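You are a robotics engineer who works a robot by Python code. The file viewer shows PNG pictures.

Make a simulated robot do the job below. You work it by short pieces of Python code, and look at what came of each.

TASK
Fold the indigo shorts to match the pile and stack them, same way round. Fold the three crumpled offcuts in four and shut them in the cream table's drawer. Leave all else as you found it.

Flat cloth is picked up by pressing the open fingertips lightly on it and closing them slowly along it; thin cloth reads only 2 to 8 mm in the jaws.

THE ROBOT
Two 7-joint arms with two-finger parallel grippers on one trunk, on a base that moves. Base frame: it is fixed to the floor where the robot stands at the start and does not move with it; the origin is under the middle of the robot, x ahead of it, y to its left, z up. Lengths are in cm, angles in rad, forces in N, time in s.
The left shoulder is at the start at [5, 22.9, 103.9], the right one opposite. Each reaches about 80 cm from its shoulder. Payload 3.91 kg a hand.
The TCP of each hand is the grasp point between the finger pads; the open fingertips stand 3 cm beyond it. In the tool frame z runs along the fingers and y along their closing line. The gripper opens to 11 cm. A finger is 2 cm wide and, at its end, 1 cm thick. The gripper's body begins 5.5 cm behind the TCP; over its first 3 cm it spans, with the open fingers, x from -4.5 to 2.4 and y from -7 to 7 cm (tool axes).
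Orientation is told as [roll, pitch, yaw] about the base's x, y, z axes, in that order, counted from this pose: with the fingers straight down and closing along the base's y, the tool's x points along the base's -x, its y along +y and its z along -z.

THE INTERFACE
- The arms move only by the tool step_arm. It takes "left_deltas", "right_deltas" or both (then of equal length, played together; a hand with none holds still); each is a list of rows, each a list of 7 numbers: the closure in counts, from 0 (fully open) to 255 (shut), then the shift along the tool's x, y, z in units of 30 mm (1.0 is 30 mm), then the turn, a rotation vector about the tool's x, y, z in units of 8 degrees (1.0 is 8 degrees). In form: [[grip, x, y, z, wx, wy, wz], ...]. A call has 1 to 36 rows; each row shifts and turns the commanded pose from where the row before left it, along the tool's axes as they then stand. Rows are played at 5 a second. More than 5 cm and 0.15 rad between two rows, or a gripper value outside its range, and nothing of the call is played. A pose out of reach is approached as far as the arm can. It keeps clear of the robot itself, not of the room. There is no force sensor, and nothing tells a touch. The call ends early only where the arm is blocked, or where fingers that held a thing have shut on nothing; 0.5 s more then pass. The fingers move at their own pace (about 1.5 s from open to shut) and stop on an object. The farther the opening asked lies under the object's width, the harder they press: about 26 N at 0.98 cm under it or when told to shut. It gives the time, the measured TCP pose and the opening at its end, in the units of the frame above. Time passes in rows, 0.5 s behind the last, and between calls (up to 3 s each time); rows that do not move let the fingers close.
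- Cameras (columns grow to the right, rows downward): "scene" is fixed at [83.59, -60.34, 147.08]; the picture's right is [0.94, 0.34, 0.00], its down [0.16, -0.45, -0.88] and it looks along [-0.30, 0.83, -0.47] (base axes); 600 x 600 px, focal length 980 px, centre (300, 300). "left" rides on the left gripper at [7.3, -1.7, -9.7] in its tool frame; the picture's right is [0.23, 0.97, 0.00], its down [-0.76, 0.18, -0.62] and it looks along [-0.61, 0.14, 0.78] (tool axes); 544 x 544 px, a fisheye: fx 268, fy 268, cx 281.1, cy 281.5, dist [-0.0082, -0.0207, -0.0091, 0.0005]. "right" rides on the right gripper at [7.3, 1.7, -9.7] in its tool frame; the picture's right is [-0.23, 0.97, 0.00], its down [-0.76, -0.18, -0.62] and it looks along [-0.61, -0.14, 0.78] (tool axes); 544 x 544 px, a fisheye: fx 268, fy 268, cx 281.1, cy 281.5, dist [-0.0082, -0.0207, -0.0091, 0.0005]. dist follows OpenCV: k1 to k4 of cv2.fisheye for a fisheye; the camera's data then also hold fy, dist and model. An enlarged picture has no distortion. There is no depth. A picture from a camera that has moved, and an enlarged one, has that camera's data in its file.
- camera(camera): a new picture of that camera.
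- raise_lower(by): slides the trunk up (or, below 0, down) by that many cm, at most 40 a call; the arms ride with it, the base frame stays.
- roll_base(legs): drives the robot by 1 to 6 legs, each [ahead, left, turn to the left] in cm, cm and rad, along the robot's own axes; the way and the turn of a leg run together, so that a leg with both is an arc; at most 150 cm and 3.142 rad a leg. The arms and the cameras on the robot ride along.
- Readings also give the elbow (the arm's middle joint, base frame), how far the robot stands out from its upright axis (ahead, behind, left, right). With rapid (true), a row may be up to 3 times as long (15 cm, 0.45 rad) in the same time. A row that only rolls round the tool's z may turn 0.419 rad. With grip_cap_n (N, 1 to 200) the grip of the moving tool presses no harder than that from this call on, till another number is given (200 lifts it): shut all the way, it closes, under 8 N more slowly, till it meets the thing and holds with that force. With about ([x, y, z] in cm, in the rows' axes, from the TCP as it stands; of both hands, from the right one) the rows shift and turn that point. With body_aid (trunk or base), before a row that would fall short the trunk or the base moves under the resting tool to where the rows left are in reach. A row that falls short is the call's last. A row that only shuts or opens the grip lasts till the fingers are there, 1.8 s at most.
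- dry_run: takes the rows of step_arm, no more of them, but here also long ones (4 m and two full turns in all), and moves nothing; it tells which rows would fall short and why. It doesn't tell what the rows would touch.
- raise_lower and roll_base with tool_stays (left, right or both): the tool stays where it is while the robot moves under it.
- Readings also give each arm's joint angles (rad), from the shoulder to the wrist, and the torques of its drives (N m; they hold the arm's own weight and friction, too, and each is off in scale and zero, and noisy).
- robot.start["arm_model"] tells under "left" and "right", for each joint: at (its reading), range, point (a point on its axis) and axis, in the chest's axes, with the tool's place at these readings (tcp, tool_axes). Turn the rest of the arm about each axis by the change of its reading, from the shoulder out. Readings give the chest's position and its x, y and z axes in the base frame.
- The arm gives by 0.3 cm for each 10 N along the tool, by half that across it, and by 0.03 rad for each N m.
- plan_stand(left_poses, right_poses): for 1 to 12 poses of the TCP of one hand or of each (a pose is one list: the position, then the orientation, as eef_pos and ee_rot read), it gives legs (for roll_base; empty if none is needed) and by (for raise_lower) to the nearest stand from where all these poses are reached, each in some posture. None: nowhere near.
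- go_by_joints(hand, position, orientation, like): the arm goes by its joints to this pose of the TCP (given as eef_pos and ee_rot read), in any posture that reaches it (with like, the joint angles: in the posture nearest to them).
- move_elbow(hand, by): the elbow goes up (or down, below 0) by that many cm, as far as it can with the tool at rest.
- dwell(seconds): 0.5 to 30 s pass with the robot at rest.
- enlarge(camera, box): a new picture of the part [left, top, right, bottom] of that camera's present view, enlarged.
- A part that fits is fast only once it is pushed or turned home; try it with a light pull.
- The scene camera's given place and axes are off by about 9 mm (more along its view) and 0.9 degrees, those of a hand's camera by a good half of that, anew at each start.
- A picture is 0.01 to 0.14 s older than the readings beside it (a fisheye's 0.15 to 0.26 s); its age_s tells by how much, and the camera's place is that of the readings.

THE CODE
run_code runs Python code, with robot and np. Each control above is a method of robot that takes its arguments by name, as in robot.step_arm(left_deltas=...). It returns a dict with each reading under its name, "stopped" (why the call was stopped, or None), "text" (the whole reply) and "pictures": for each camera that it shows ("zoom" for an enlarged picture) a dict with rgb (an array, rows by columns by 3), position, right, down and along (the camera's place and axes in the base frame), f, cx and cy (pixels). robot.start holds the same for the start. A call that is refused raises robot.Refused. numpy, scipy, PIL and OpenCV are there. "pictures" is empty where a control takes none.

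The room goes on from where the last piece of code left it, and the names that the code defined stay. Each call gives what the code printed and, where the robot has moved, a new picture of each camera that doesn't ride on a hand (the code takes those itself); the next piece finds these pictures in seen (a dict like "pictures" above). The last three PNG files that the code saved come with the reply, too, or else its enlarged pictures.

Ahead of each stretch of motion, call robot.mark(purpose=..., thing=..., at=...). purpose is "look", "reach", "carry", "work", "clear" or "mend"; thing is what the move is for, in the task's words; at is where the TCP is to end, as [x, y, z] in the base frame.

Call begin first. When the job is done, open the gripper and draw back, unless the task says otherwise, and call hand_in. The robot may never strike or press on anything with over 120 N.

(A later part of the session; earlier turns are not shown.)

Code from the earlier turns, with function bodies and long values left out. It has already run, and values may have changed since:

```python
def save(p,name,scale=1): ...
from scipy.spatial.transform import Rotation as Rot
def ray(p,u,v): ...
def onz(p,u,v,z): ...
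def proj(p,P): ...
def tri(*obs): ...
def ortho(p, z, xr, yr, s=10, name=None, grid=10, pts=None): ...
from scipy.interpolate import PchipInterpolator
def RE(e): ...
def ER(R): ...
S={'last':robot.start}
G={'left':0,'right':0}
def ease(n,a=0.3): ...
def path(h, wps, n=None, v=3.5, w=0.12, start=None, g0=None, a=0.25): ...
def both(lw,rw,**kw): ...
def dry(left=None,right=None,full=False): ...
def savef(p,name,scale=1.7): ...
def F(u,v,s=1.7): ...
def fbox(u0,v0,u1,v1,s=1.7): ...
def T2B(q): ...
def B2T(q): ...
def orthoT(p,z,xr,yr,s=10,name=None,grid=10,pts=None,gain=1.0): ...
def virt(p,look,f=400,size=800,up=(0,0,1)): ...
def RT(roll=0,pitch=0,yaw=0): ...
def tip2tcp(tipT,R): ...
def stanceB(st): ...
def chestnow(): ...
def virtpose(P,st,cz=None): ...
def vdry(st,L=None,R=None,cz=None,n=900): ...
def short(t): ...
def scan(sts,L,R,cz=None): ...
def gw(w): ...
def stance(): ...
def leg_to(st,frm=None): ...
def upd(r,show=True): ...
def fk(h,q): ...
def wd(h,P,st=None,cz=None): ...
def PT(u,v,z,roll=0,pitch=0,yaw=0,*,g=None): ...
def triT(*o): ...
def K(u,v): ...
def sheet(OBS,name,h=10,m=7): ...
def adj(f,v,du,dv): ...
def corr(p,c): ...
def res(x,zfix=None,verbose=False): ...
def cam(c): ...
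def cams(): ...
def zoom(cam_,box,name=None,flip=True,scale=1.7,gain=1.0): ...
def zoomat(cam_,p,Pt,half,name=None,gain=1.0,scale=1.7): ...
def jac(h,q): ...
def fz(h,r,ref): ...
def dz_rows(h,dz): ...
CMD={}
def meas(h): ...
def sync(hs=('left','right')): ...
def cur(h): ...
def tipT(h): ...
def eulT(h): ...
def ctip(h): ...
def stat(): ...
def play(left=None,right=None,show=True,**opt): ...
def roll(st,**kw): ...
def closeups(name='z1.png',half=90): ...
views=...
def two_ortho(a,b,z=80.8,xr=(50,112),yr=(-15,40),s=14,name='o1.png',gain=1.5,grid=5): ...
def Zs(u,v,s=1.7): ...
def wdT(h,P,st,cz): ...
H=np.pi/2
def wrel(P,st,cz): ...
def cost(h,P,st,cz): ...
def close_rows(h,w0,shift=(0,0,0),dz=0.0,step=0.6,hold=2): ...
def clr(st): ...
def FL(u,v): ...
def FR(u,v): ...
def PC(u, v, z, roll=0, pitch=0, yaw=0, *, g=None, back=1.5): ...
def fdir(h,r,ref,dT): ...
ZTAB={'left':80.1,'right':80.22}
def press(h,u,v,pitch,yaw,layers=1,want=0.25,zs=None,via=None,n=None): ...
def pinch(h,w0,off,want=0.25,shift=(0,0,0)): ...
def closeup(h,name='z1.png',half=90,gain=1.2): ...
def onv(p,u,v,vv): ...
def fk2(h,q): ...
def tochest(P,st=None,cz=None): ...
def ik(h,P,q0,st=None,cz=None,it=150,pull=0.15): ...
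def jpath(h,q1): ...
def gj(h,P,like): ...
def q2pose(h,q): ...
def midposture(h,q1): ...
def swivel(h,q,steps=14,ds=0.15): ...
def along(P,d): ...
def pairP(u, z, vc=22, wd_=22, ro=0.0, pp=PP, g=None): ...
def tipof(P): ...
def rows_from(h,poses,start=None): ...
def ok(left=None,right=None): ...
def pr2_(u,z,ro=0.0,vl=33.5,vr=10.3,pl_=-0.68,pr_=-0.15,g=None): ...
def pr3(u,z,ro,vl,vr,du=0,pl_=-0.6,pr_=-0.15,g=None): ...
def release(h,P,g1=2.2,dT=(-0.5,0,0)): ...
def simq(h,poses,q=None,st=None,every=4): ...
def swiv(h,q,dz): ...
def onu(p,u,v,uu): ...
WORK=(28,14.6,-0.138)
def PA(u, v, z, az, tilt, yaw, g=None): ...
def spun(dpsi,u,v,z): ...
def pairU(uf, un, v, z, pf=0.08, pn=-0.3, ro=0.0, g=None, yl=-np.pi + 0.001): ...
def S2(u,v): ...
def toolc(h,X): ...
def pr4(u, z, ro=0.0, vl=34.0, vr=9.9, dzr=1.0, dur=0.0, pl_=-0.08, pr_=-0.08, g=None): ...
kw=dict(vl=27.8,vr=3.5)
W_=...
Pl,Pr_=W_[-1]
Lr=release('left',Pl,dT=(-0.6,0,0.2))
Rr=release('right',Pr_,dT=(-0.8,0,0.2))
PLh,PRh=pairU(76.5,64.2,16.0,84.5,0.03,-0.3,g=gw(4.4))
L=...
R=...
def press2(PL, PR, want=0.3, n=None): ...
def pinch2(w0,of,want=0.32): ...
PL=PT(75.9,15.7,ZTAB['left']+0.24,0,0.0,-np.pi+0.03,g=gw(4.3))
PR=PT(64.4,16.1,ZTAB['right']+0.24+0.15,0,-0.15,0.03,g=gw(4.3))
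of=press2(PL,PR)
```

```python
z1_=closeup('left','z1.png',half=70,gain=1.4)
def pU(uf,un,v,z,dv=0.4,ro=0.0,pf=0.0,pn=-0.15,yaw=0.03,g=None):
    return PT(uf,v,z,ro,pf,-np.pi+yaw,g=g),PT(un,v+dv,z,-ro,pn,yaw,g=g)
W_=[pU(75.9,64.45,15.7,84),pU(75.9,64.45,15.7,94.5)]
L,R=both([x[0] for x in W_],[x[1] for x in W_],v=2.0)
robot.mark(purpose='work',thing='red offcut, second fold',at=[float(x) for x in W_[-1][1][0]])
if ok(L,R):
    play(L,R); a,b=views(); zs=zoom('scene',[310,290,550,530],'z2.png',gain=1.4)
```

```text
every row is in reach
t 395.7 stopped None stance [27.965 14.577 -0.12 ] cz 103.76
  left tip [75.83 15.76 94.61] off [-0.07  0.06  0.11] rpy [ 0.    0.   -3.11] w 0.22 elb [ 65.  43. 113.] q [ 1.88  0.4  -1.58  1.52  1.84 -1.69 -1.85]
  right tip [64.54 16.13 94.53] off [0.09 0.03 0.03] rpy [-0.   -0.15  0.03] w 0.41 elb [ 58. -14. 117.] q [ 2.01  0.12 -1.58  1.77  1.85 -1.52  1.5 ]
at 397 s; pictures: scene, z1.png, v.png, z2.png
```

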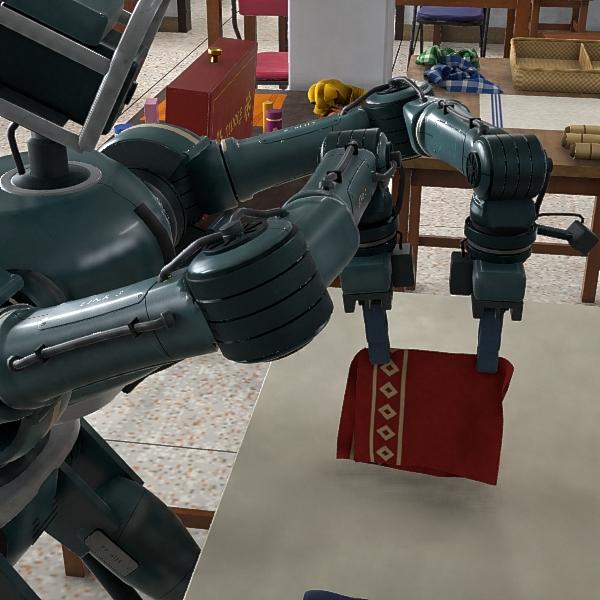

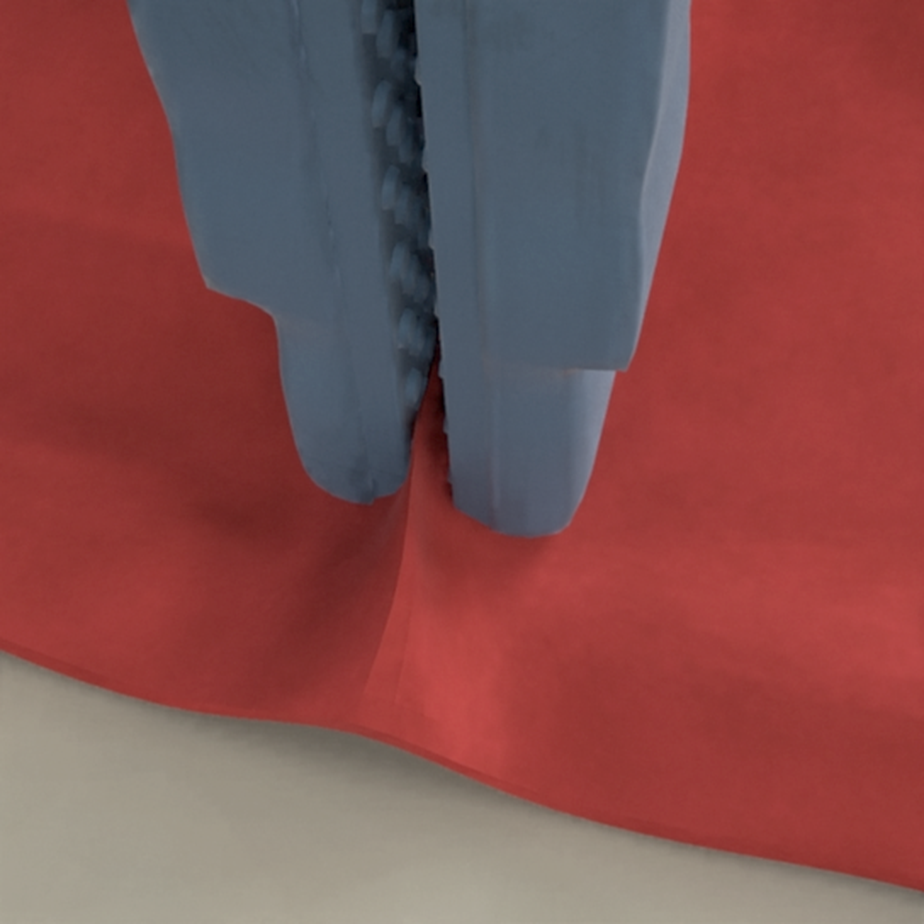

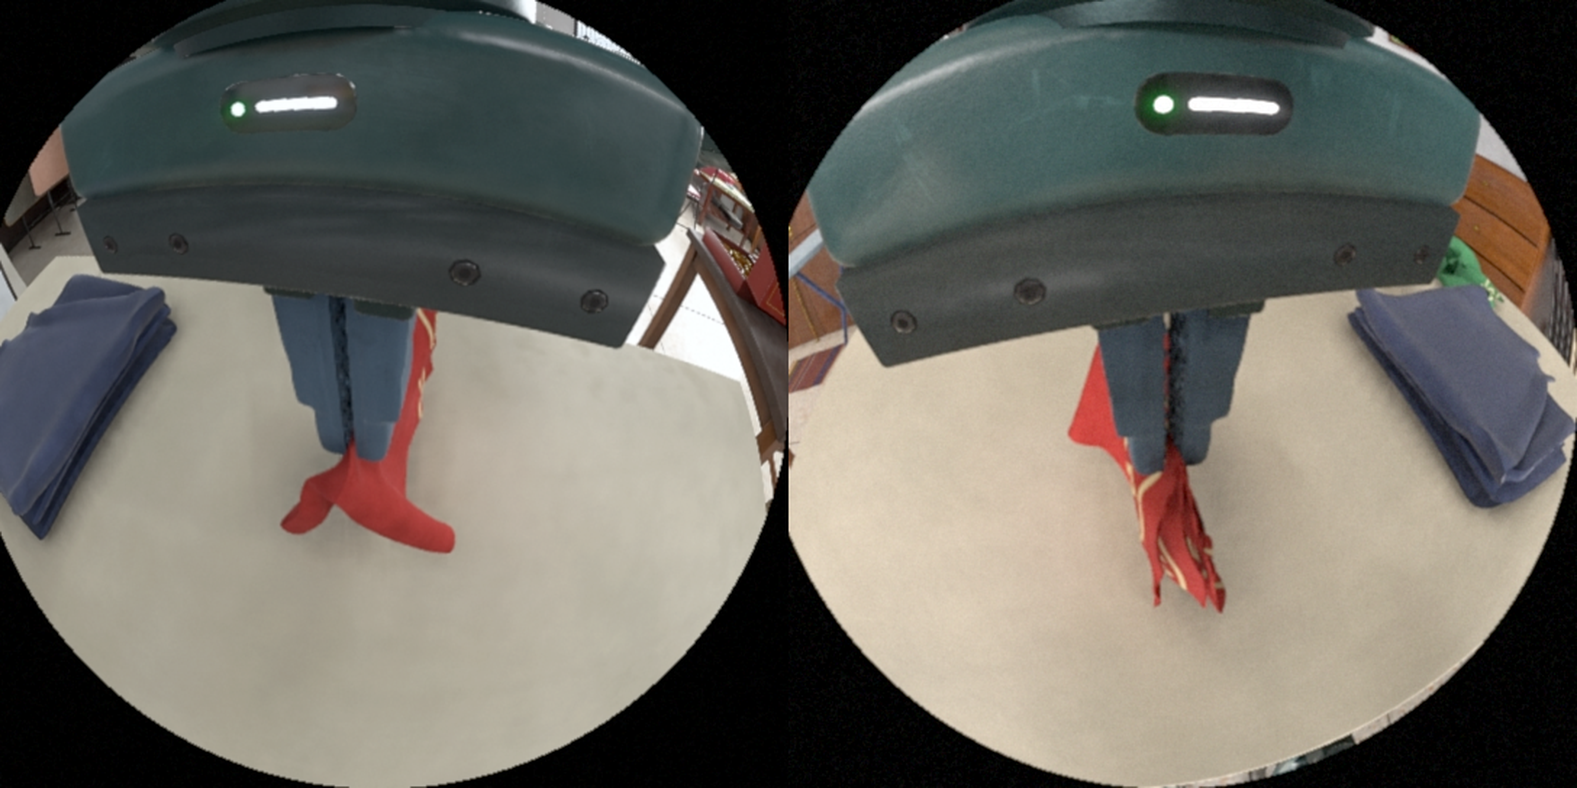

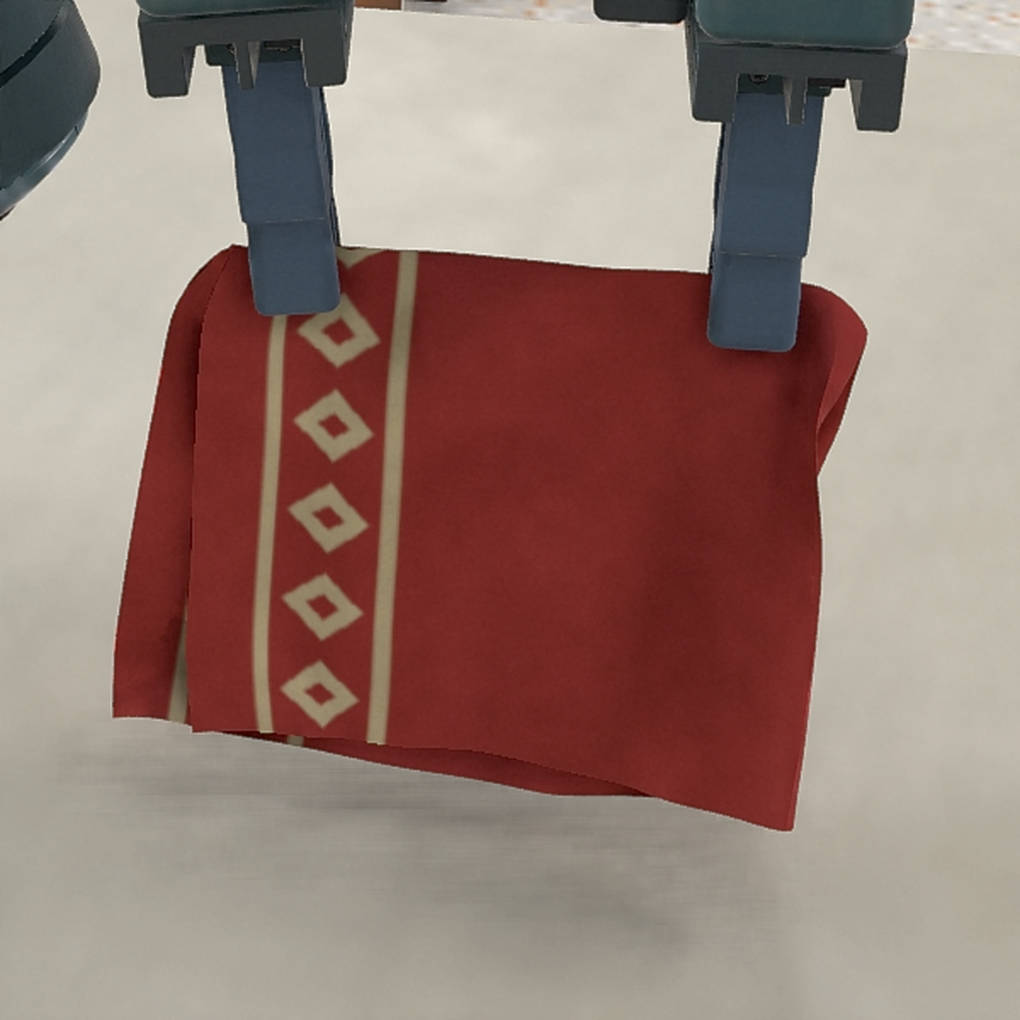

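```python
DS=(27.8,13,-1.3)
def pairC(u,v,z,psi,ro=0.0,sep=11.45,pf=0.0,pn=-0.15,g=None):
    # ridge grasp: centre (u,v,z), psi = direction from the right hand to the left one; ro>0 leans the wrists to psi's left
    e=np.array([np.cos(psi),np.sin(psi)])*sep/2
    return PT(u+e[0],v+e[1],z,ro,pf,psi-np.pi,g=g),PT(u-e[0],v-e[1],z,-ro,pn,psi,g=g)
def pairpath(wps,n=None,v=3.0,sep=11.45,a=0.25,**k):
    # wps: rows of (u,v,z,psi,ro), the first is the present state
    Wp=np.array(wps,float); d=np.diff(Wp,axis=0)
    c=np.r_[0,np.cumsum(np.maximum(np.linalg.norm(d[:,:3],axis=1)/v,np.hypot(d[:,3],d[:,4])/0.11))]
    n=n or max(2,int(np.ceil(c[-1]*1.3))); f=PchipInterpolator(c,Wp)
    X=[pairC(*f(s),sep=sep,**k) for s in np.clip(ease(n,a)*c[-1],0,c[-1])]
    return [x[0] for x in X],[x[1] for x in X]
def fromstance(u,v,psi,st):
    # where a place meant for stance st lies now, if the robot takes it along
    s0=stance(); dh=s0[2]-st[2]; d=Rot.from_euler('z',dh).apply([u-st[0],v-st[1],0])
    return s0[0]+d[0],s0[1]+d[1],psi+dh
now=(70.18,15.9,94.5,-0.035,0.0)
u_,v_,ps_=fromstance(38.2,-41,0.0,DS); print(u_,v_,ps_)
L,R=pairpath([now,(u_,v_,100.5,ps_,0.35)])
print(len(L)); ok(L,R); simq('left',L,every=5); simq('right',R,every=5)
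lay=[(38.2,-43.5,84,0,0.55),(38.2,-43.5,80,0,0.55),(38.2,-35,79,0,0.5),(38.2,-27,74.5,0,0.4),(38.2,-22.5,70.6,0,0.28),(38.2,-20,74,0,0.25)]
X=[[virtpose(p,DS) for p in pairC(*w)] for w in lay]
print(robot.dry_run(left_deltas=rows_from('left',L+[x[0] for x in X]),right_deltas=rows_from('right',R+[x[1] for x in X]))['text'][:800])
print({k:v for k,v in S['last'].items() if 'stand' in k or 'out' in k})
```

```text
81.85534284344868 3.6229620132318043 1.1800000000000002
15
every row is in reach
0 [ 1.87  0.39 -1.58  1.5   1.84 -1.69 -1.91] [33. 33.  9.]
5 [ 1.89  0.36 -1.57  1.37  1.84 -1.61 -1.57] [33. 32.  9.]
10 [ 1.95  0.3  -1.61  1.32  1.77 -1.49 -1.06] [33. 30. 11.]
14 [ 1.99  0.23 -1.64  1.28  1.71 -1.47 -0.79] [33. 28. 12.]
0 [ 2.01  0.12 -1.59  1.77  1.86 -1.52  1.53] [ 33. -25.  13.]
5 [ 2.    0.28 -1.58  1.74  1.8  -1.62  0.93] [ 33. -29.  13.]
10 [ 1.99  0.45 -1.58  1.67  1.66 -1.61  0.19] [ 31. -34.  12.]
14 [ 1.97  0.52 -1.57  1.6   1.61 -1.55 -0.18] [ 31. -36.  11.]
every row is in reach
{"left joints allow a turn about the tool's z of": [1.047, -5.236], "right joints allow a turn about the tool's z of": [2.094, -4.538], 'stands out': [57.0, 30.0, 39.0, 30.0]}
at 397 s; pictures: scene
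```

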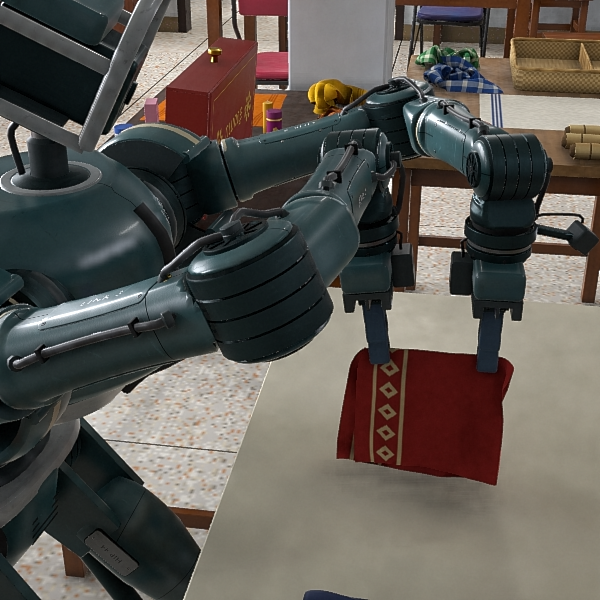

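```python
robot.mark(purpose='carry',thing='red offcut into the drawer',at=[float(x) for x in pairC(38.2,-22.5,70.6,0,0.28)[1][0]])
play(L,R,show=False)
roll(DS)
a,b=views()
```

```text
t 403.6 stopped None stance [27.864 12.966 -1.3  ] cz 103.67
  left tip [ 43.83 -41.05 100.61] off [0. 0. 0.] rpy [ 0.36 -0.01 -3.14] w 0.22 elb [ 64. -11. 116.] q [ 1.99  0.23 -1.63  1.28  1.71 -1.46 -0.78]
  right tip [ 32.67 -41.09 100.57] off [0. 0. 0.] rpy [-0.35 -0.15  0.  ] w 0.37 elb [  1. -26. 114.] q [ 1.96  0.52 -1.55  1.6   1.6  -1.56 -0.18]
at 405 s; pictures: scene, v.png
```

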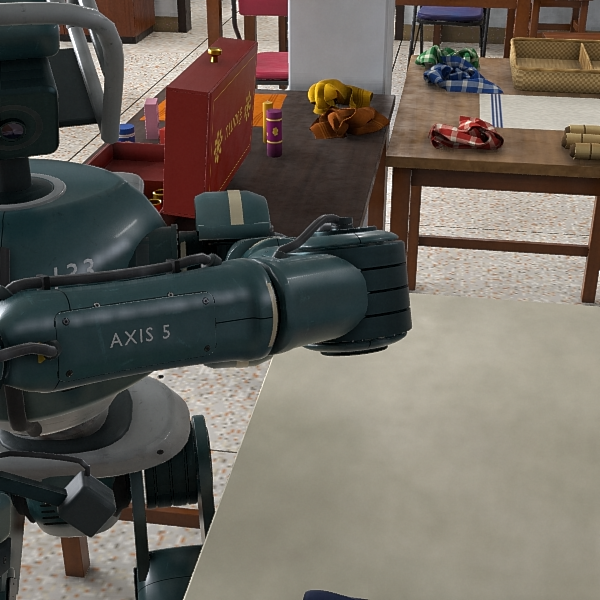

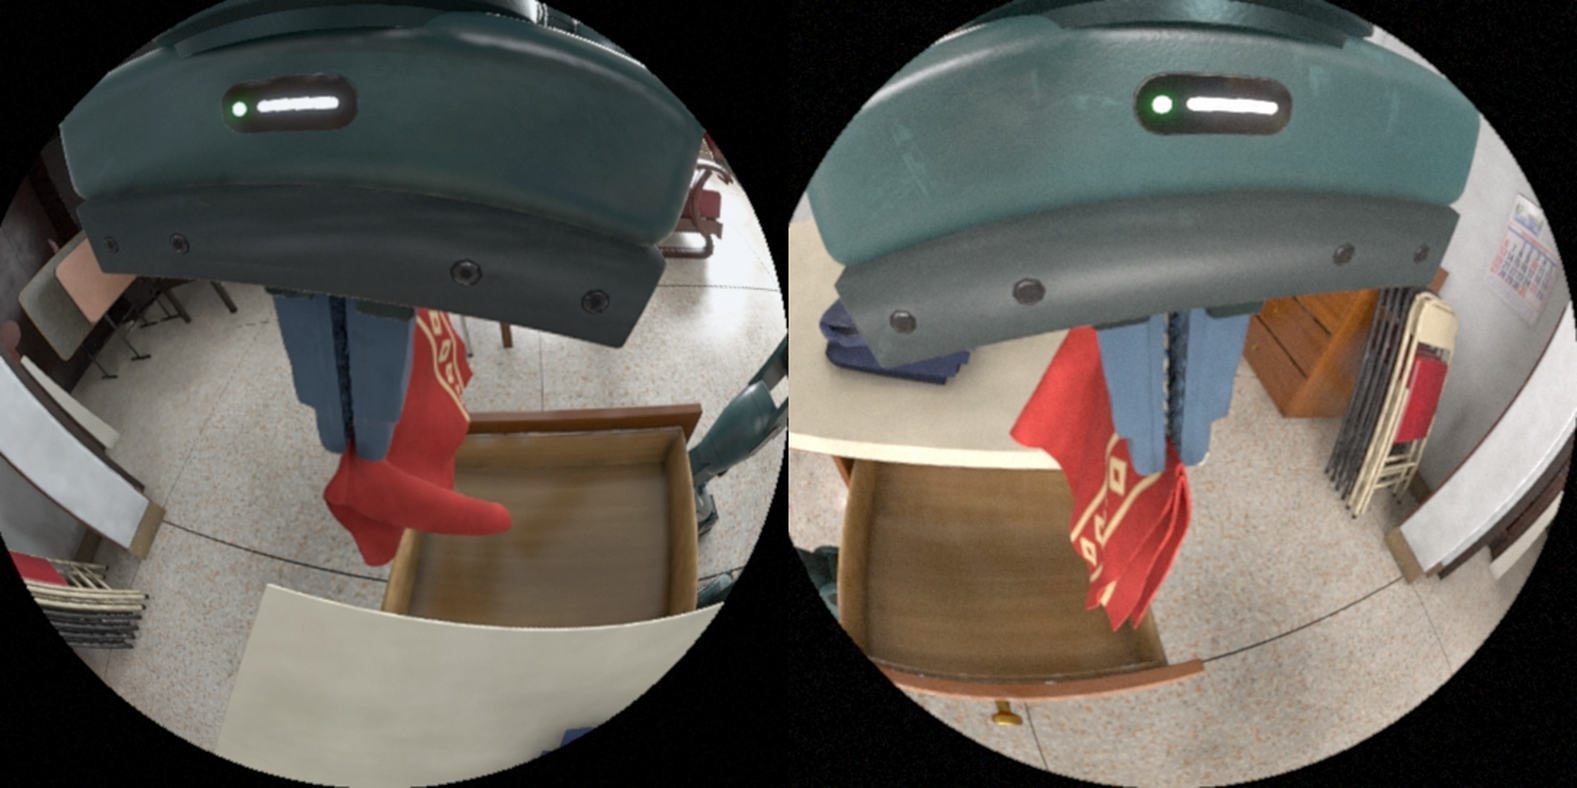

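```python
print('lead far corner',triT((a,*FL(511,518)),(b,*FR(1011,435))))
print('lead near corner',triT((a,*FL(469,425)),(b,*FR(1090,608))))
print('drawer top corner',triT((a,*FL(683,430)),(b,*FR(872,660))))
two_ortho(a,b,z=75,xr=(22,54),yr=(-54,-12),s=18)
```

```text
lead far corner (array([ 42.39, -36.11,  89.89]), [0.19, 0.19])
lead near corner (array([ 31.69, -40.83,  84.02]), [0.17, 0.17])
drawer top corner (array([ 27.76, -19.43,  75.46]), [1.37, 1.37])
at 405 s; pictures: o1.png
```

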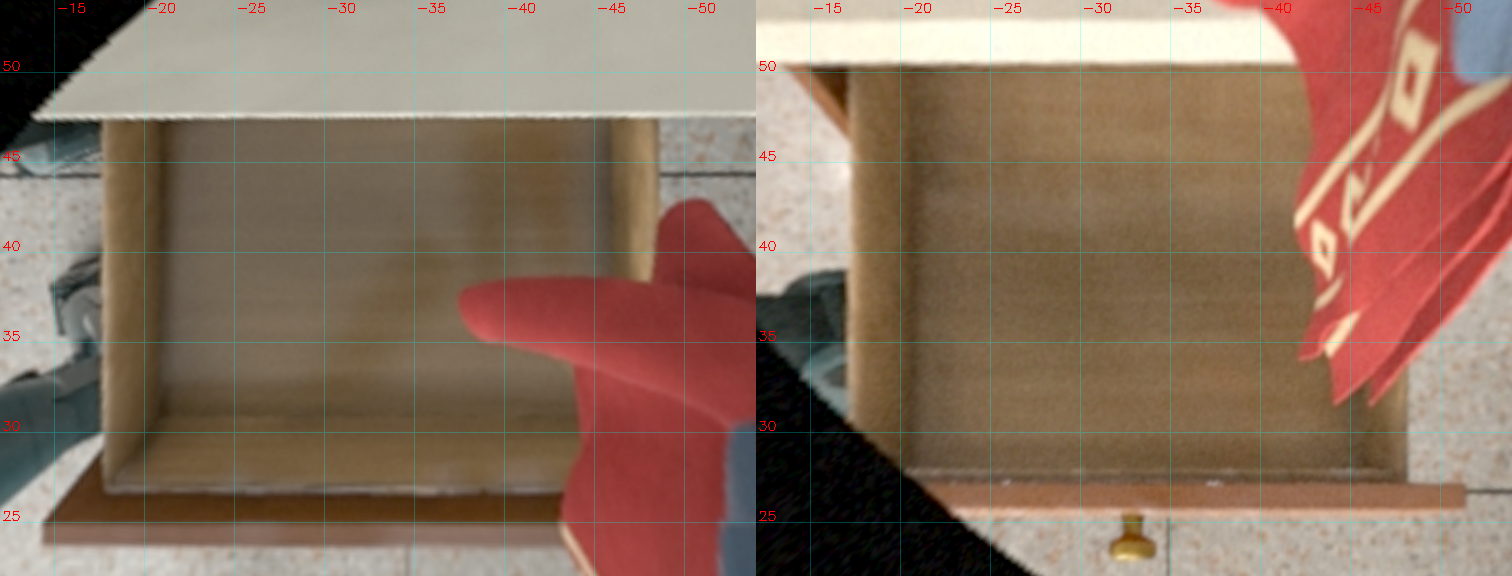

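```python
print('right flap far corner',[B2T(onz(a,*FL(378,565),zz)).round(1) for zz in (88.6,89.5)])
now=(38.25,-41.07,100.6,0.0,0.35)
for vend,ro in ((-42.5,0.0),(-41.5,-0.08),(-40.5,-0.15)):
    L,R=pairpath([now,(38.3,-27,90,0,0.1),(38.3,-22.5,82.5,0,-0.1),(38.3,-23.5,80.0,0,-0.15),(38.3,-31,79.2,0,-0.25),(38.3,vend+4,74.5,0,-0.2),(38.3,vend,70.6,0,ro),(38.3,vend-1.8,72.5,0,ro)],sep=11.3)
    print(vend,ro,len(L),wd('left',L[-2])); dry(L,R)
```

```text
right flap far corner [array([ 45.7, -44.3,  88.6]), array([ 45.9, -43.9,  89.5])]
-42.5 0.0 24 59.4
every row is in reach
-41.5 -0.08 23 60.2
every row is in reach
-40.5 -0.15 23 60.7
every row is in reach
at 405 s; pictures: scene
```

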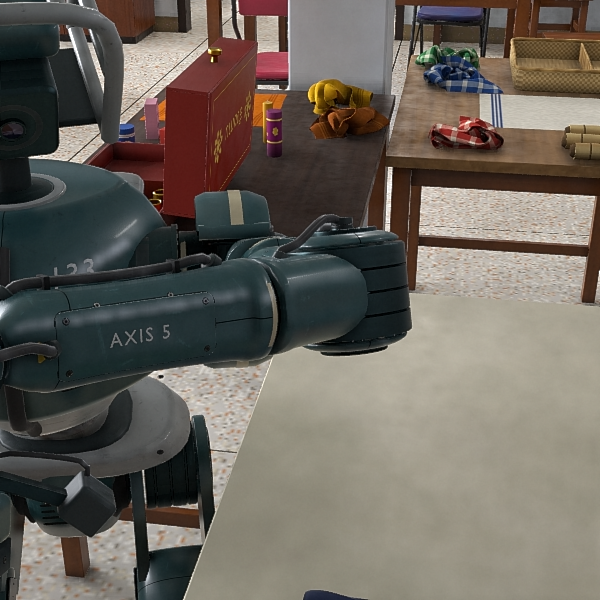

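```python
L,R=pairpath([now,(38.3,-29,91,0,0.12),(38.3,-24.2,83,0,-0.08),(38.3,-25,80.1,0,-0.14),(38.3,-31.5,79.3,0,-0.22),(38.3,-36,77.3,0,-0.22)],sep=11.3,v=2.4)
if ok(L,R):
    play(L,R); a,b=views(); two_ortho(a,b,z=69.2,xr=(26,52),yr=(-48,-16),s=22)
```

```text
every row is in reach
t 409.4 stopped None stance [27.833 12.962 -1.3  ] cz 103.72
  left tip [ 43.79 -35.96  77.26] off [-0.16  0.04 -0.04] rpy [-0.22 -0.   -3.14] w 0.22 elb [ 60. -16. 104.] q [ 1.59  0.06 -1.8   0.98  1.85 -1.57 -0.96]
  right tip [ 32.69 -35.99  77.26] off [ 0.04  0.01 -0.04] rpy [ 0.22 -0.15  0.  ] w 0.37 elb [  2. -29. 102.] q [ 1.5   0.49 -1.63  1.43  1.79 -1.41 -0.41]
at 409 s; pictures: scene, v.png, o1.png
```

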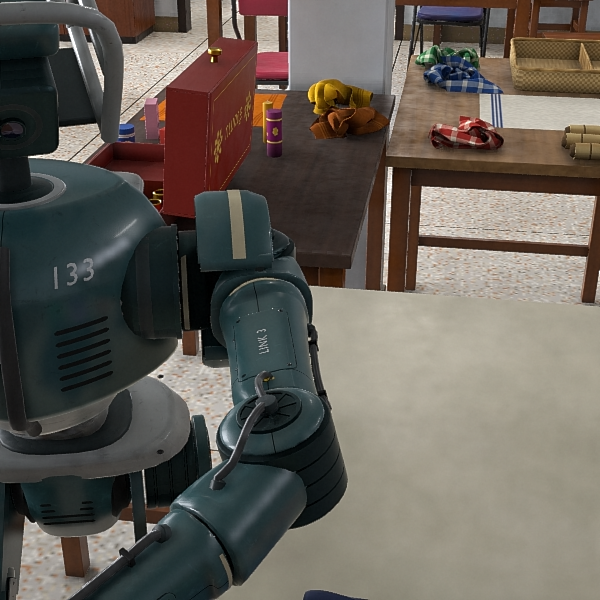

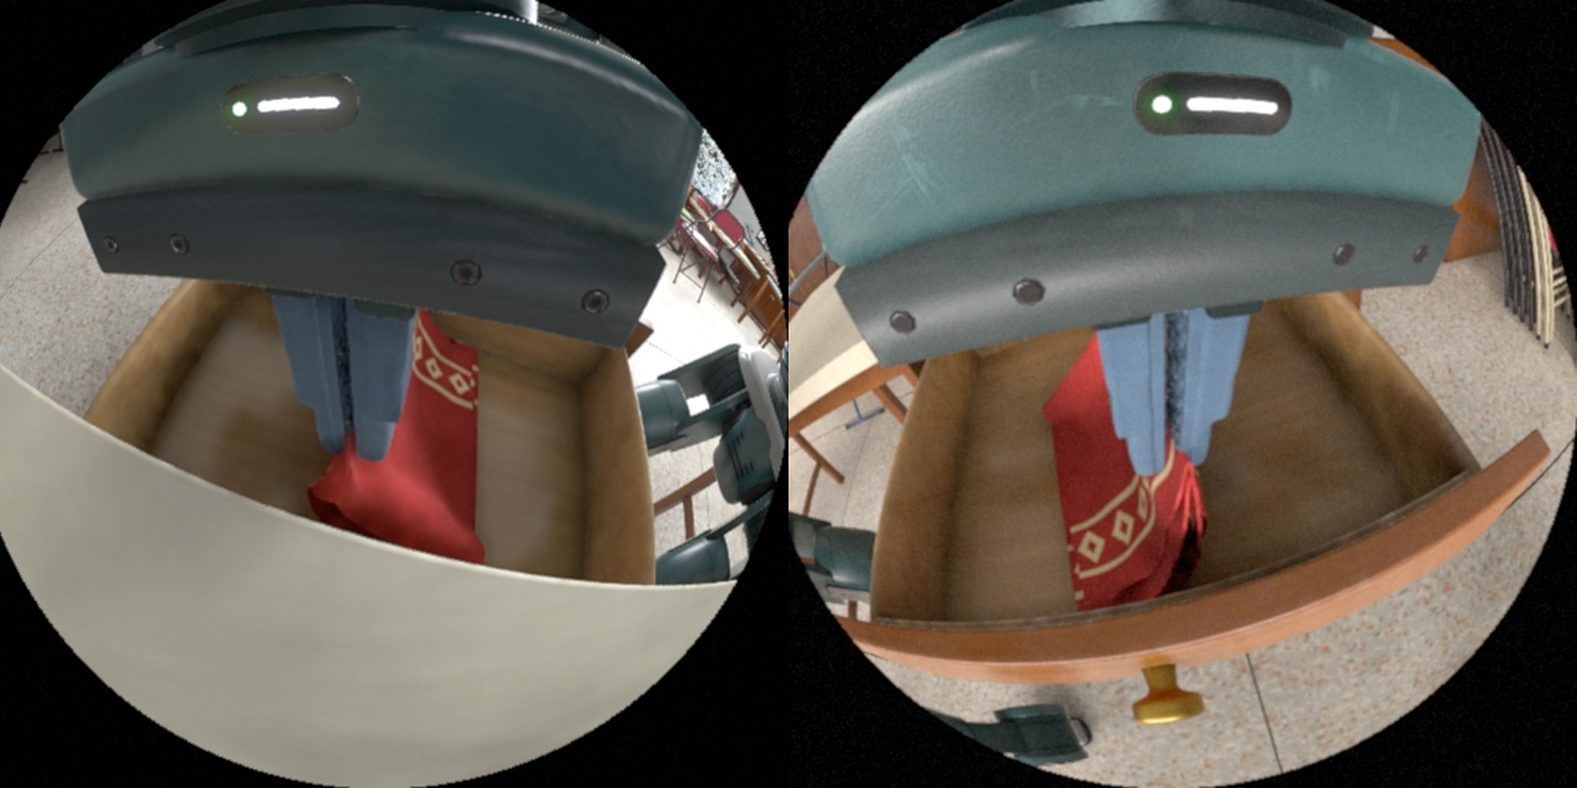

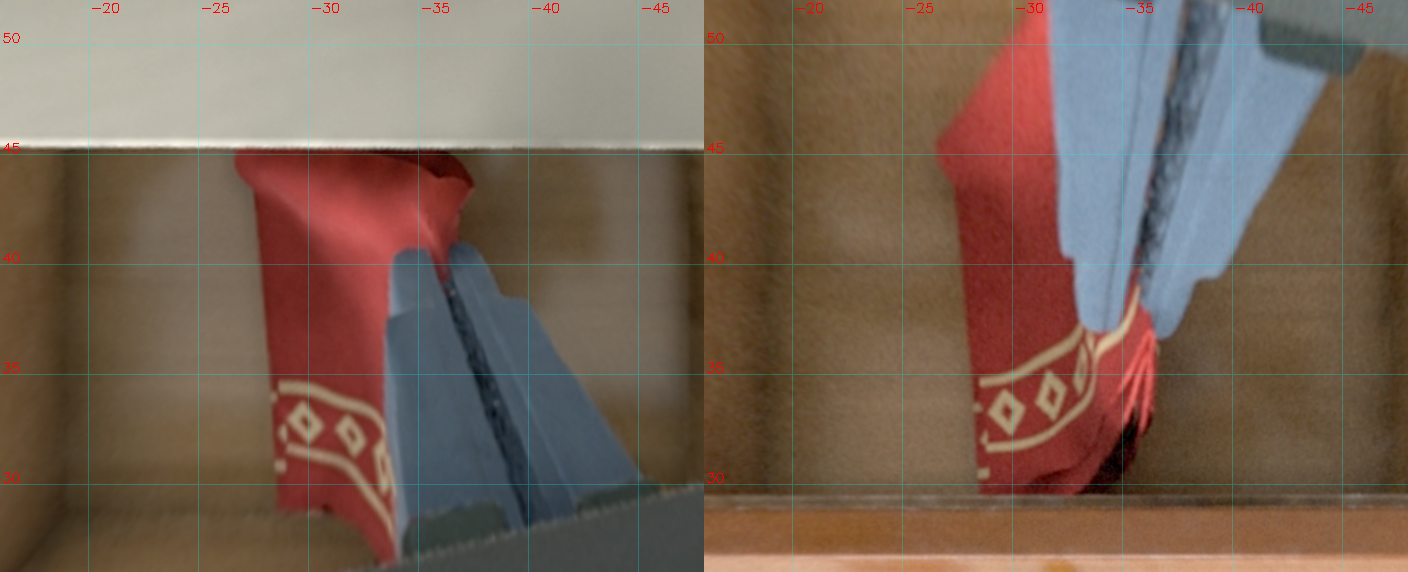

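```python
now=(38.3,-36,77.3,0,-0.22)
L,R=pairpath([now,(38.7,-40,73.6,0,-0.15),(38.9,-42.5,70.5,0,-0.05)],sep=11.3,v=1.8)
rel=[((38.9,-42.8,70.55,0,-0.05),1.3),((38.9,-43.3,70.8,0,-0.04),2.0),((38.9,-44.0,71.5,0,-0.02),2.2),((38.9,-44.8,72.8,0,0.0),2.2)]
X=[pairC(*w,sep=11.3,g=gw(g_)) for w,g_ in rel]; L2=[x[0] for x in X]; R2=[x[1] for x in X]
L3=path('left',[PT(44.6,-44,78,0.03,0,-np.pi+0.001),PT(46,-38,90,0,0.1,-2.9,g=gw(3.2))],start=L2[-1][:2],g0=L2[-1][2],n=11)
R3=path('right',[PT(33.2,-44,78,0,-0.15,0),PT(34,-37,88,0,0,0,g=gw(3.2))],start=R2[-1][:2],g0=R2[-1][2],n=11)
if ok(L+L2+L3,R+R2+R3):
    r=play(L,R)
    if not r['stopped'] if isinstance(r,dict) else not S['last']['stopped']:
        robot.mark(purpose='clear',thing='red offcut in the drawer',at=[float(x) for x in R3[-1][0]])
        play(L2+L3,R2+R3); a,b=views()
        zr=zoomat('right',b,[38,-37,69.5],85,'z1.png',gain=1.4)
        orthoT([b,zr],69.3,(26,52),(-50,-20),s=30,name='o1.png',grid=5,gain=1.4)
```

```text
every row is in reach
t 411.2 stopped None stance [27.827 12.984 -1.3  ] cz 103.68
  left tip [ 44.31 -42.42  70.44] off [-0.24  0.08 -0.06] rpy [-0.05  0.    3.14] w 0.22 elb [ 55. -16.  99.] q [ 1.44 -0.09 -1.82  0.61  1.72 -1.38 -1.15]
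  right tip [ 33.33 -42.45  70.54] off [0.08 0.05 0.04] rpy [ 0.05 -0.16  0.  ] w 0.37 elb [  5. -29.  99.] q [ 1.42  0.4  -1.7   1.22  1.63 -1.23 -0.51]
t 414.7 stopped None stance [27.825 12.974 -1.3  ] cz 103.68
  left tip [ 45.99 -37.99  89.98] off [-0.01  0.01 -0.02] rpy [-0.   0.1 -2.9] w 3.26 elb [ 61. -14. 112.] q [ 1.84  0.13 -1.76  1.11  1.83 -1.64 -0.65]
  right tip [ 34.01 -37.    88.04] off [ 0.01 -0.    0.04] rpy [-0. -0. -0.] w 3.03 elb [  5. -29. 109.] q [ 1.76  0.39 -1.64  1.48  1.74 -1.59 -0.22]
at 415 s; pictures: scene, v.png, z1.png, o1.png
```

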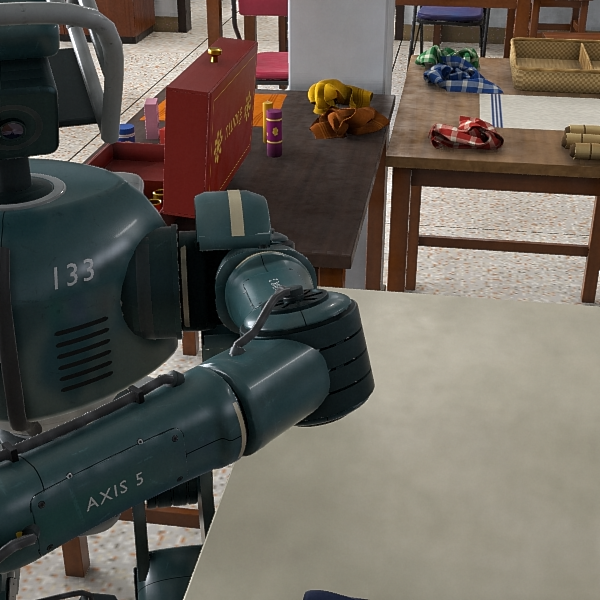

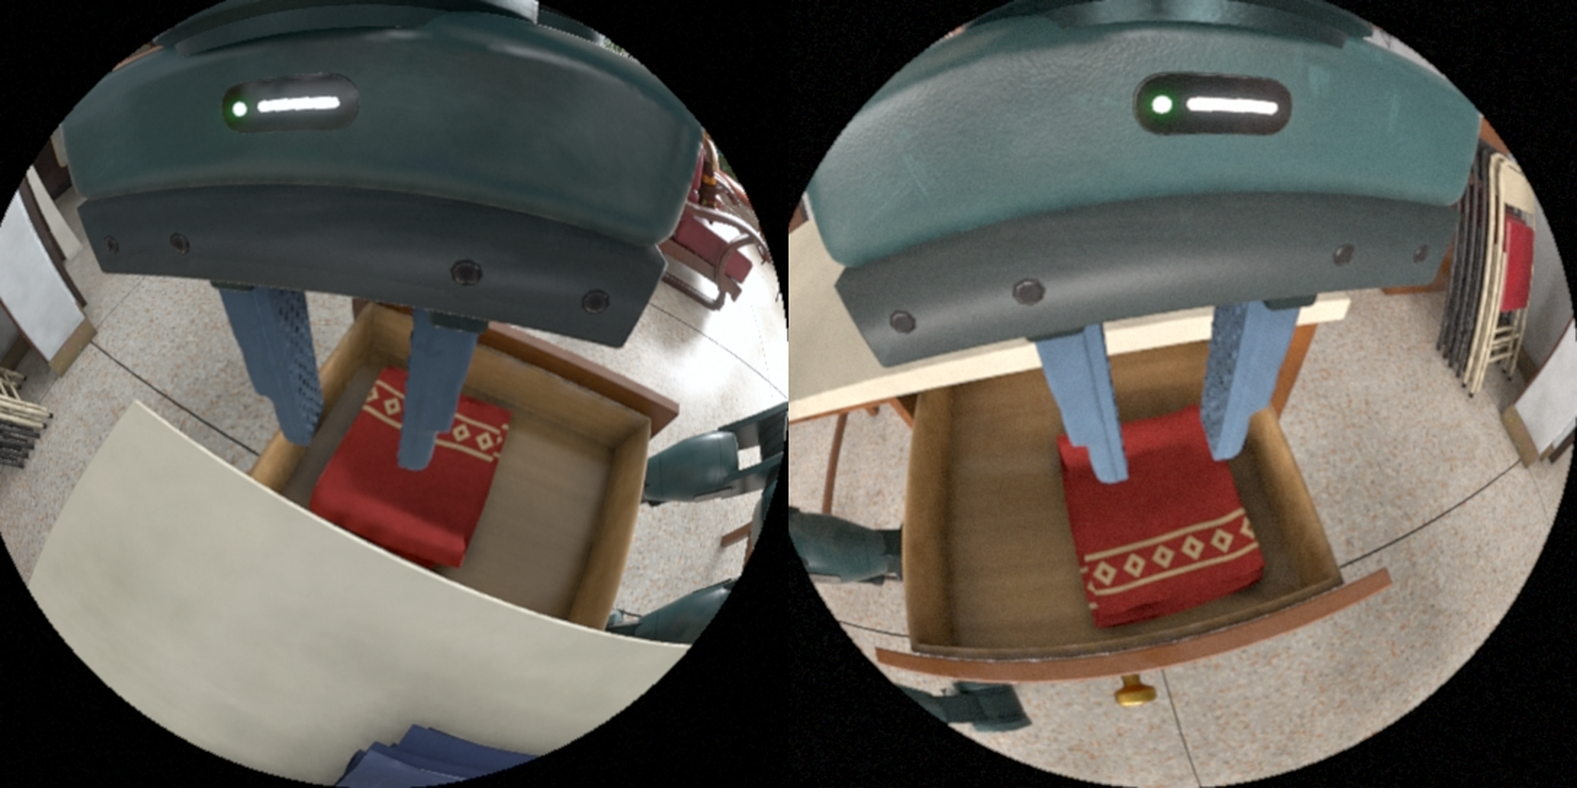

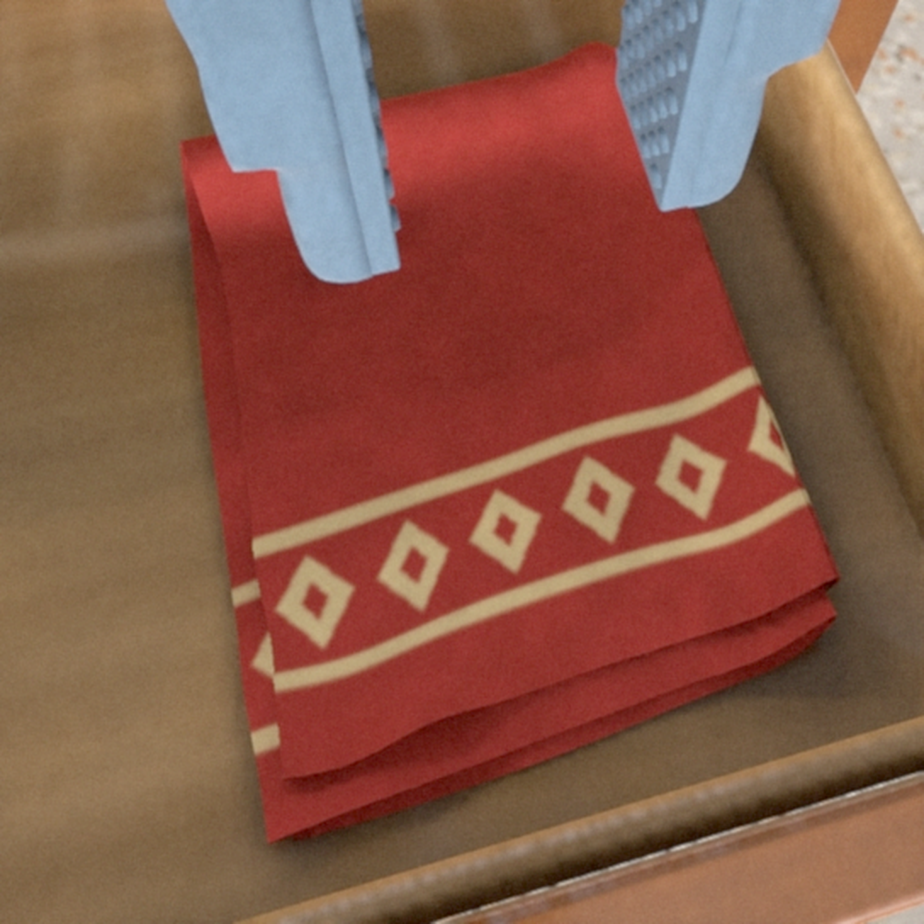

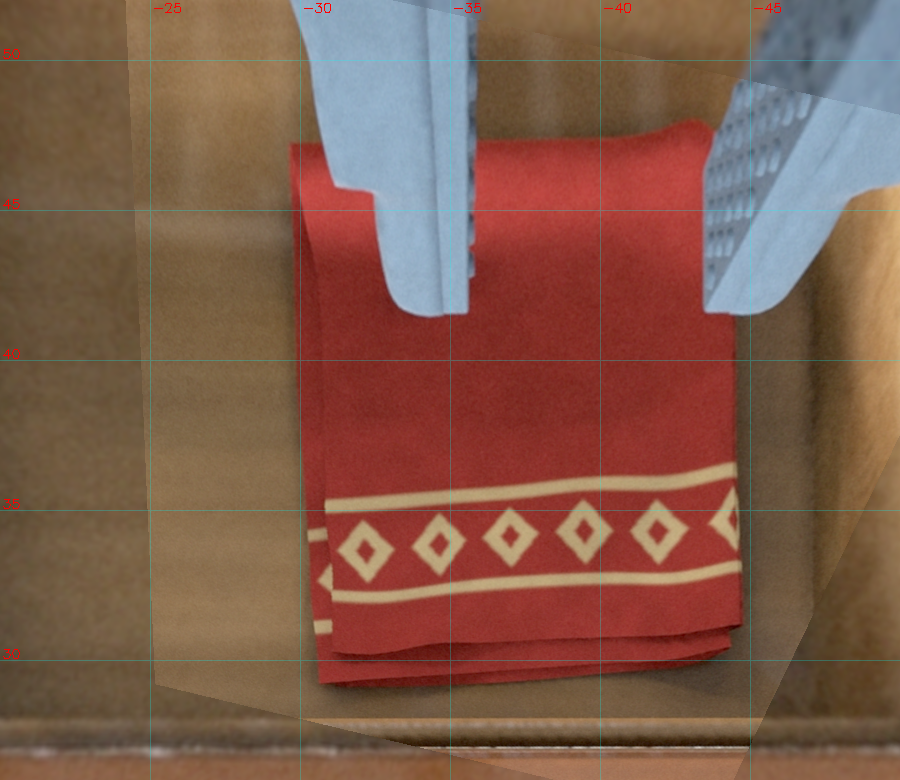

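```python
PLv=PT(90,-21,96,0,-0.45,-0.65,g=gw(3.2))
PRw=virtpose(PT(70,0,104,0,-0.9,1.35,g=gw(3.4)),WORK); print(tipof(PRw).round(1))
L,R=both([PT(60,-33,98,0,-0.1,-2.1),PT(78,-25,99,0,-0.35,-1.2),PLv],[PRw],v=3.5,w=0.135)
print(len(L),wd('left',PLv)); simq('left',L,every=6)
robot.mark(purpose='reach',thing='purple offcut, a corner',at=[float(x) for x in PT(97,-28,81,0,-0.6,-0.7)[0]])
if ok(L,R):
    play(L,R); a,b=views()
    zl=zoomat('left',a,[104,-28,82],80,'z1.png',gain=1.4)
    orthoT(a,81,(80,122),(-60,-12),s=20,name='o1.png',grid=5,gain=1.4)
```

```text
[ 31.1 -31.4 104. ]
23 44.6
0 [ 1.85  0.15 -1.76  1.12  1.83 -1.64 -0.63] [35. 26.  8.]
6 [ 1.98  0.48 -1.74  1.33  1.91 -1.64 -0.2 ] [31. 36. 11.]
12 [ 2.11  0.95 -1.8   1.63  1.78 -1.56  0.36] [22. 47. 10.]
18 [ 2.19  1.26 -1.87  1.68  1.48 -1.56  0.81] [14. 52.  6.]
22 [ 2.17  1.31 -1.91  1.64  1.37 -1.54  0.93] [13. 52.  5.]
every row is in reach
t 419.8 stopped None stance [27.825 12.974 -1.3  ] cz 103.64
  left tip [ 89.98 -21.01  95.94] off [-0.02 -0.01 -0.06] rpy [-0.   -0.45 -0.65] w 3.26 elb [ 82.  14. 109.] q [ 2.19  1.31 -1.94  1.64  1.37 -1.53  0.94]
  right tip [ 31.07 -31.34 104.01] off [-0.04  0.03  0.01] rpy [ 0.   -0.9   0.18] w 3.33 elb [-11. -23. 105.] q [ 1.62  0.94 -1.16  1.85  2.17 -1.2  -0.52]
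at 420 s; pictures: scene, v.png, z1.png, o1.png
```

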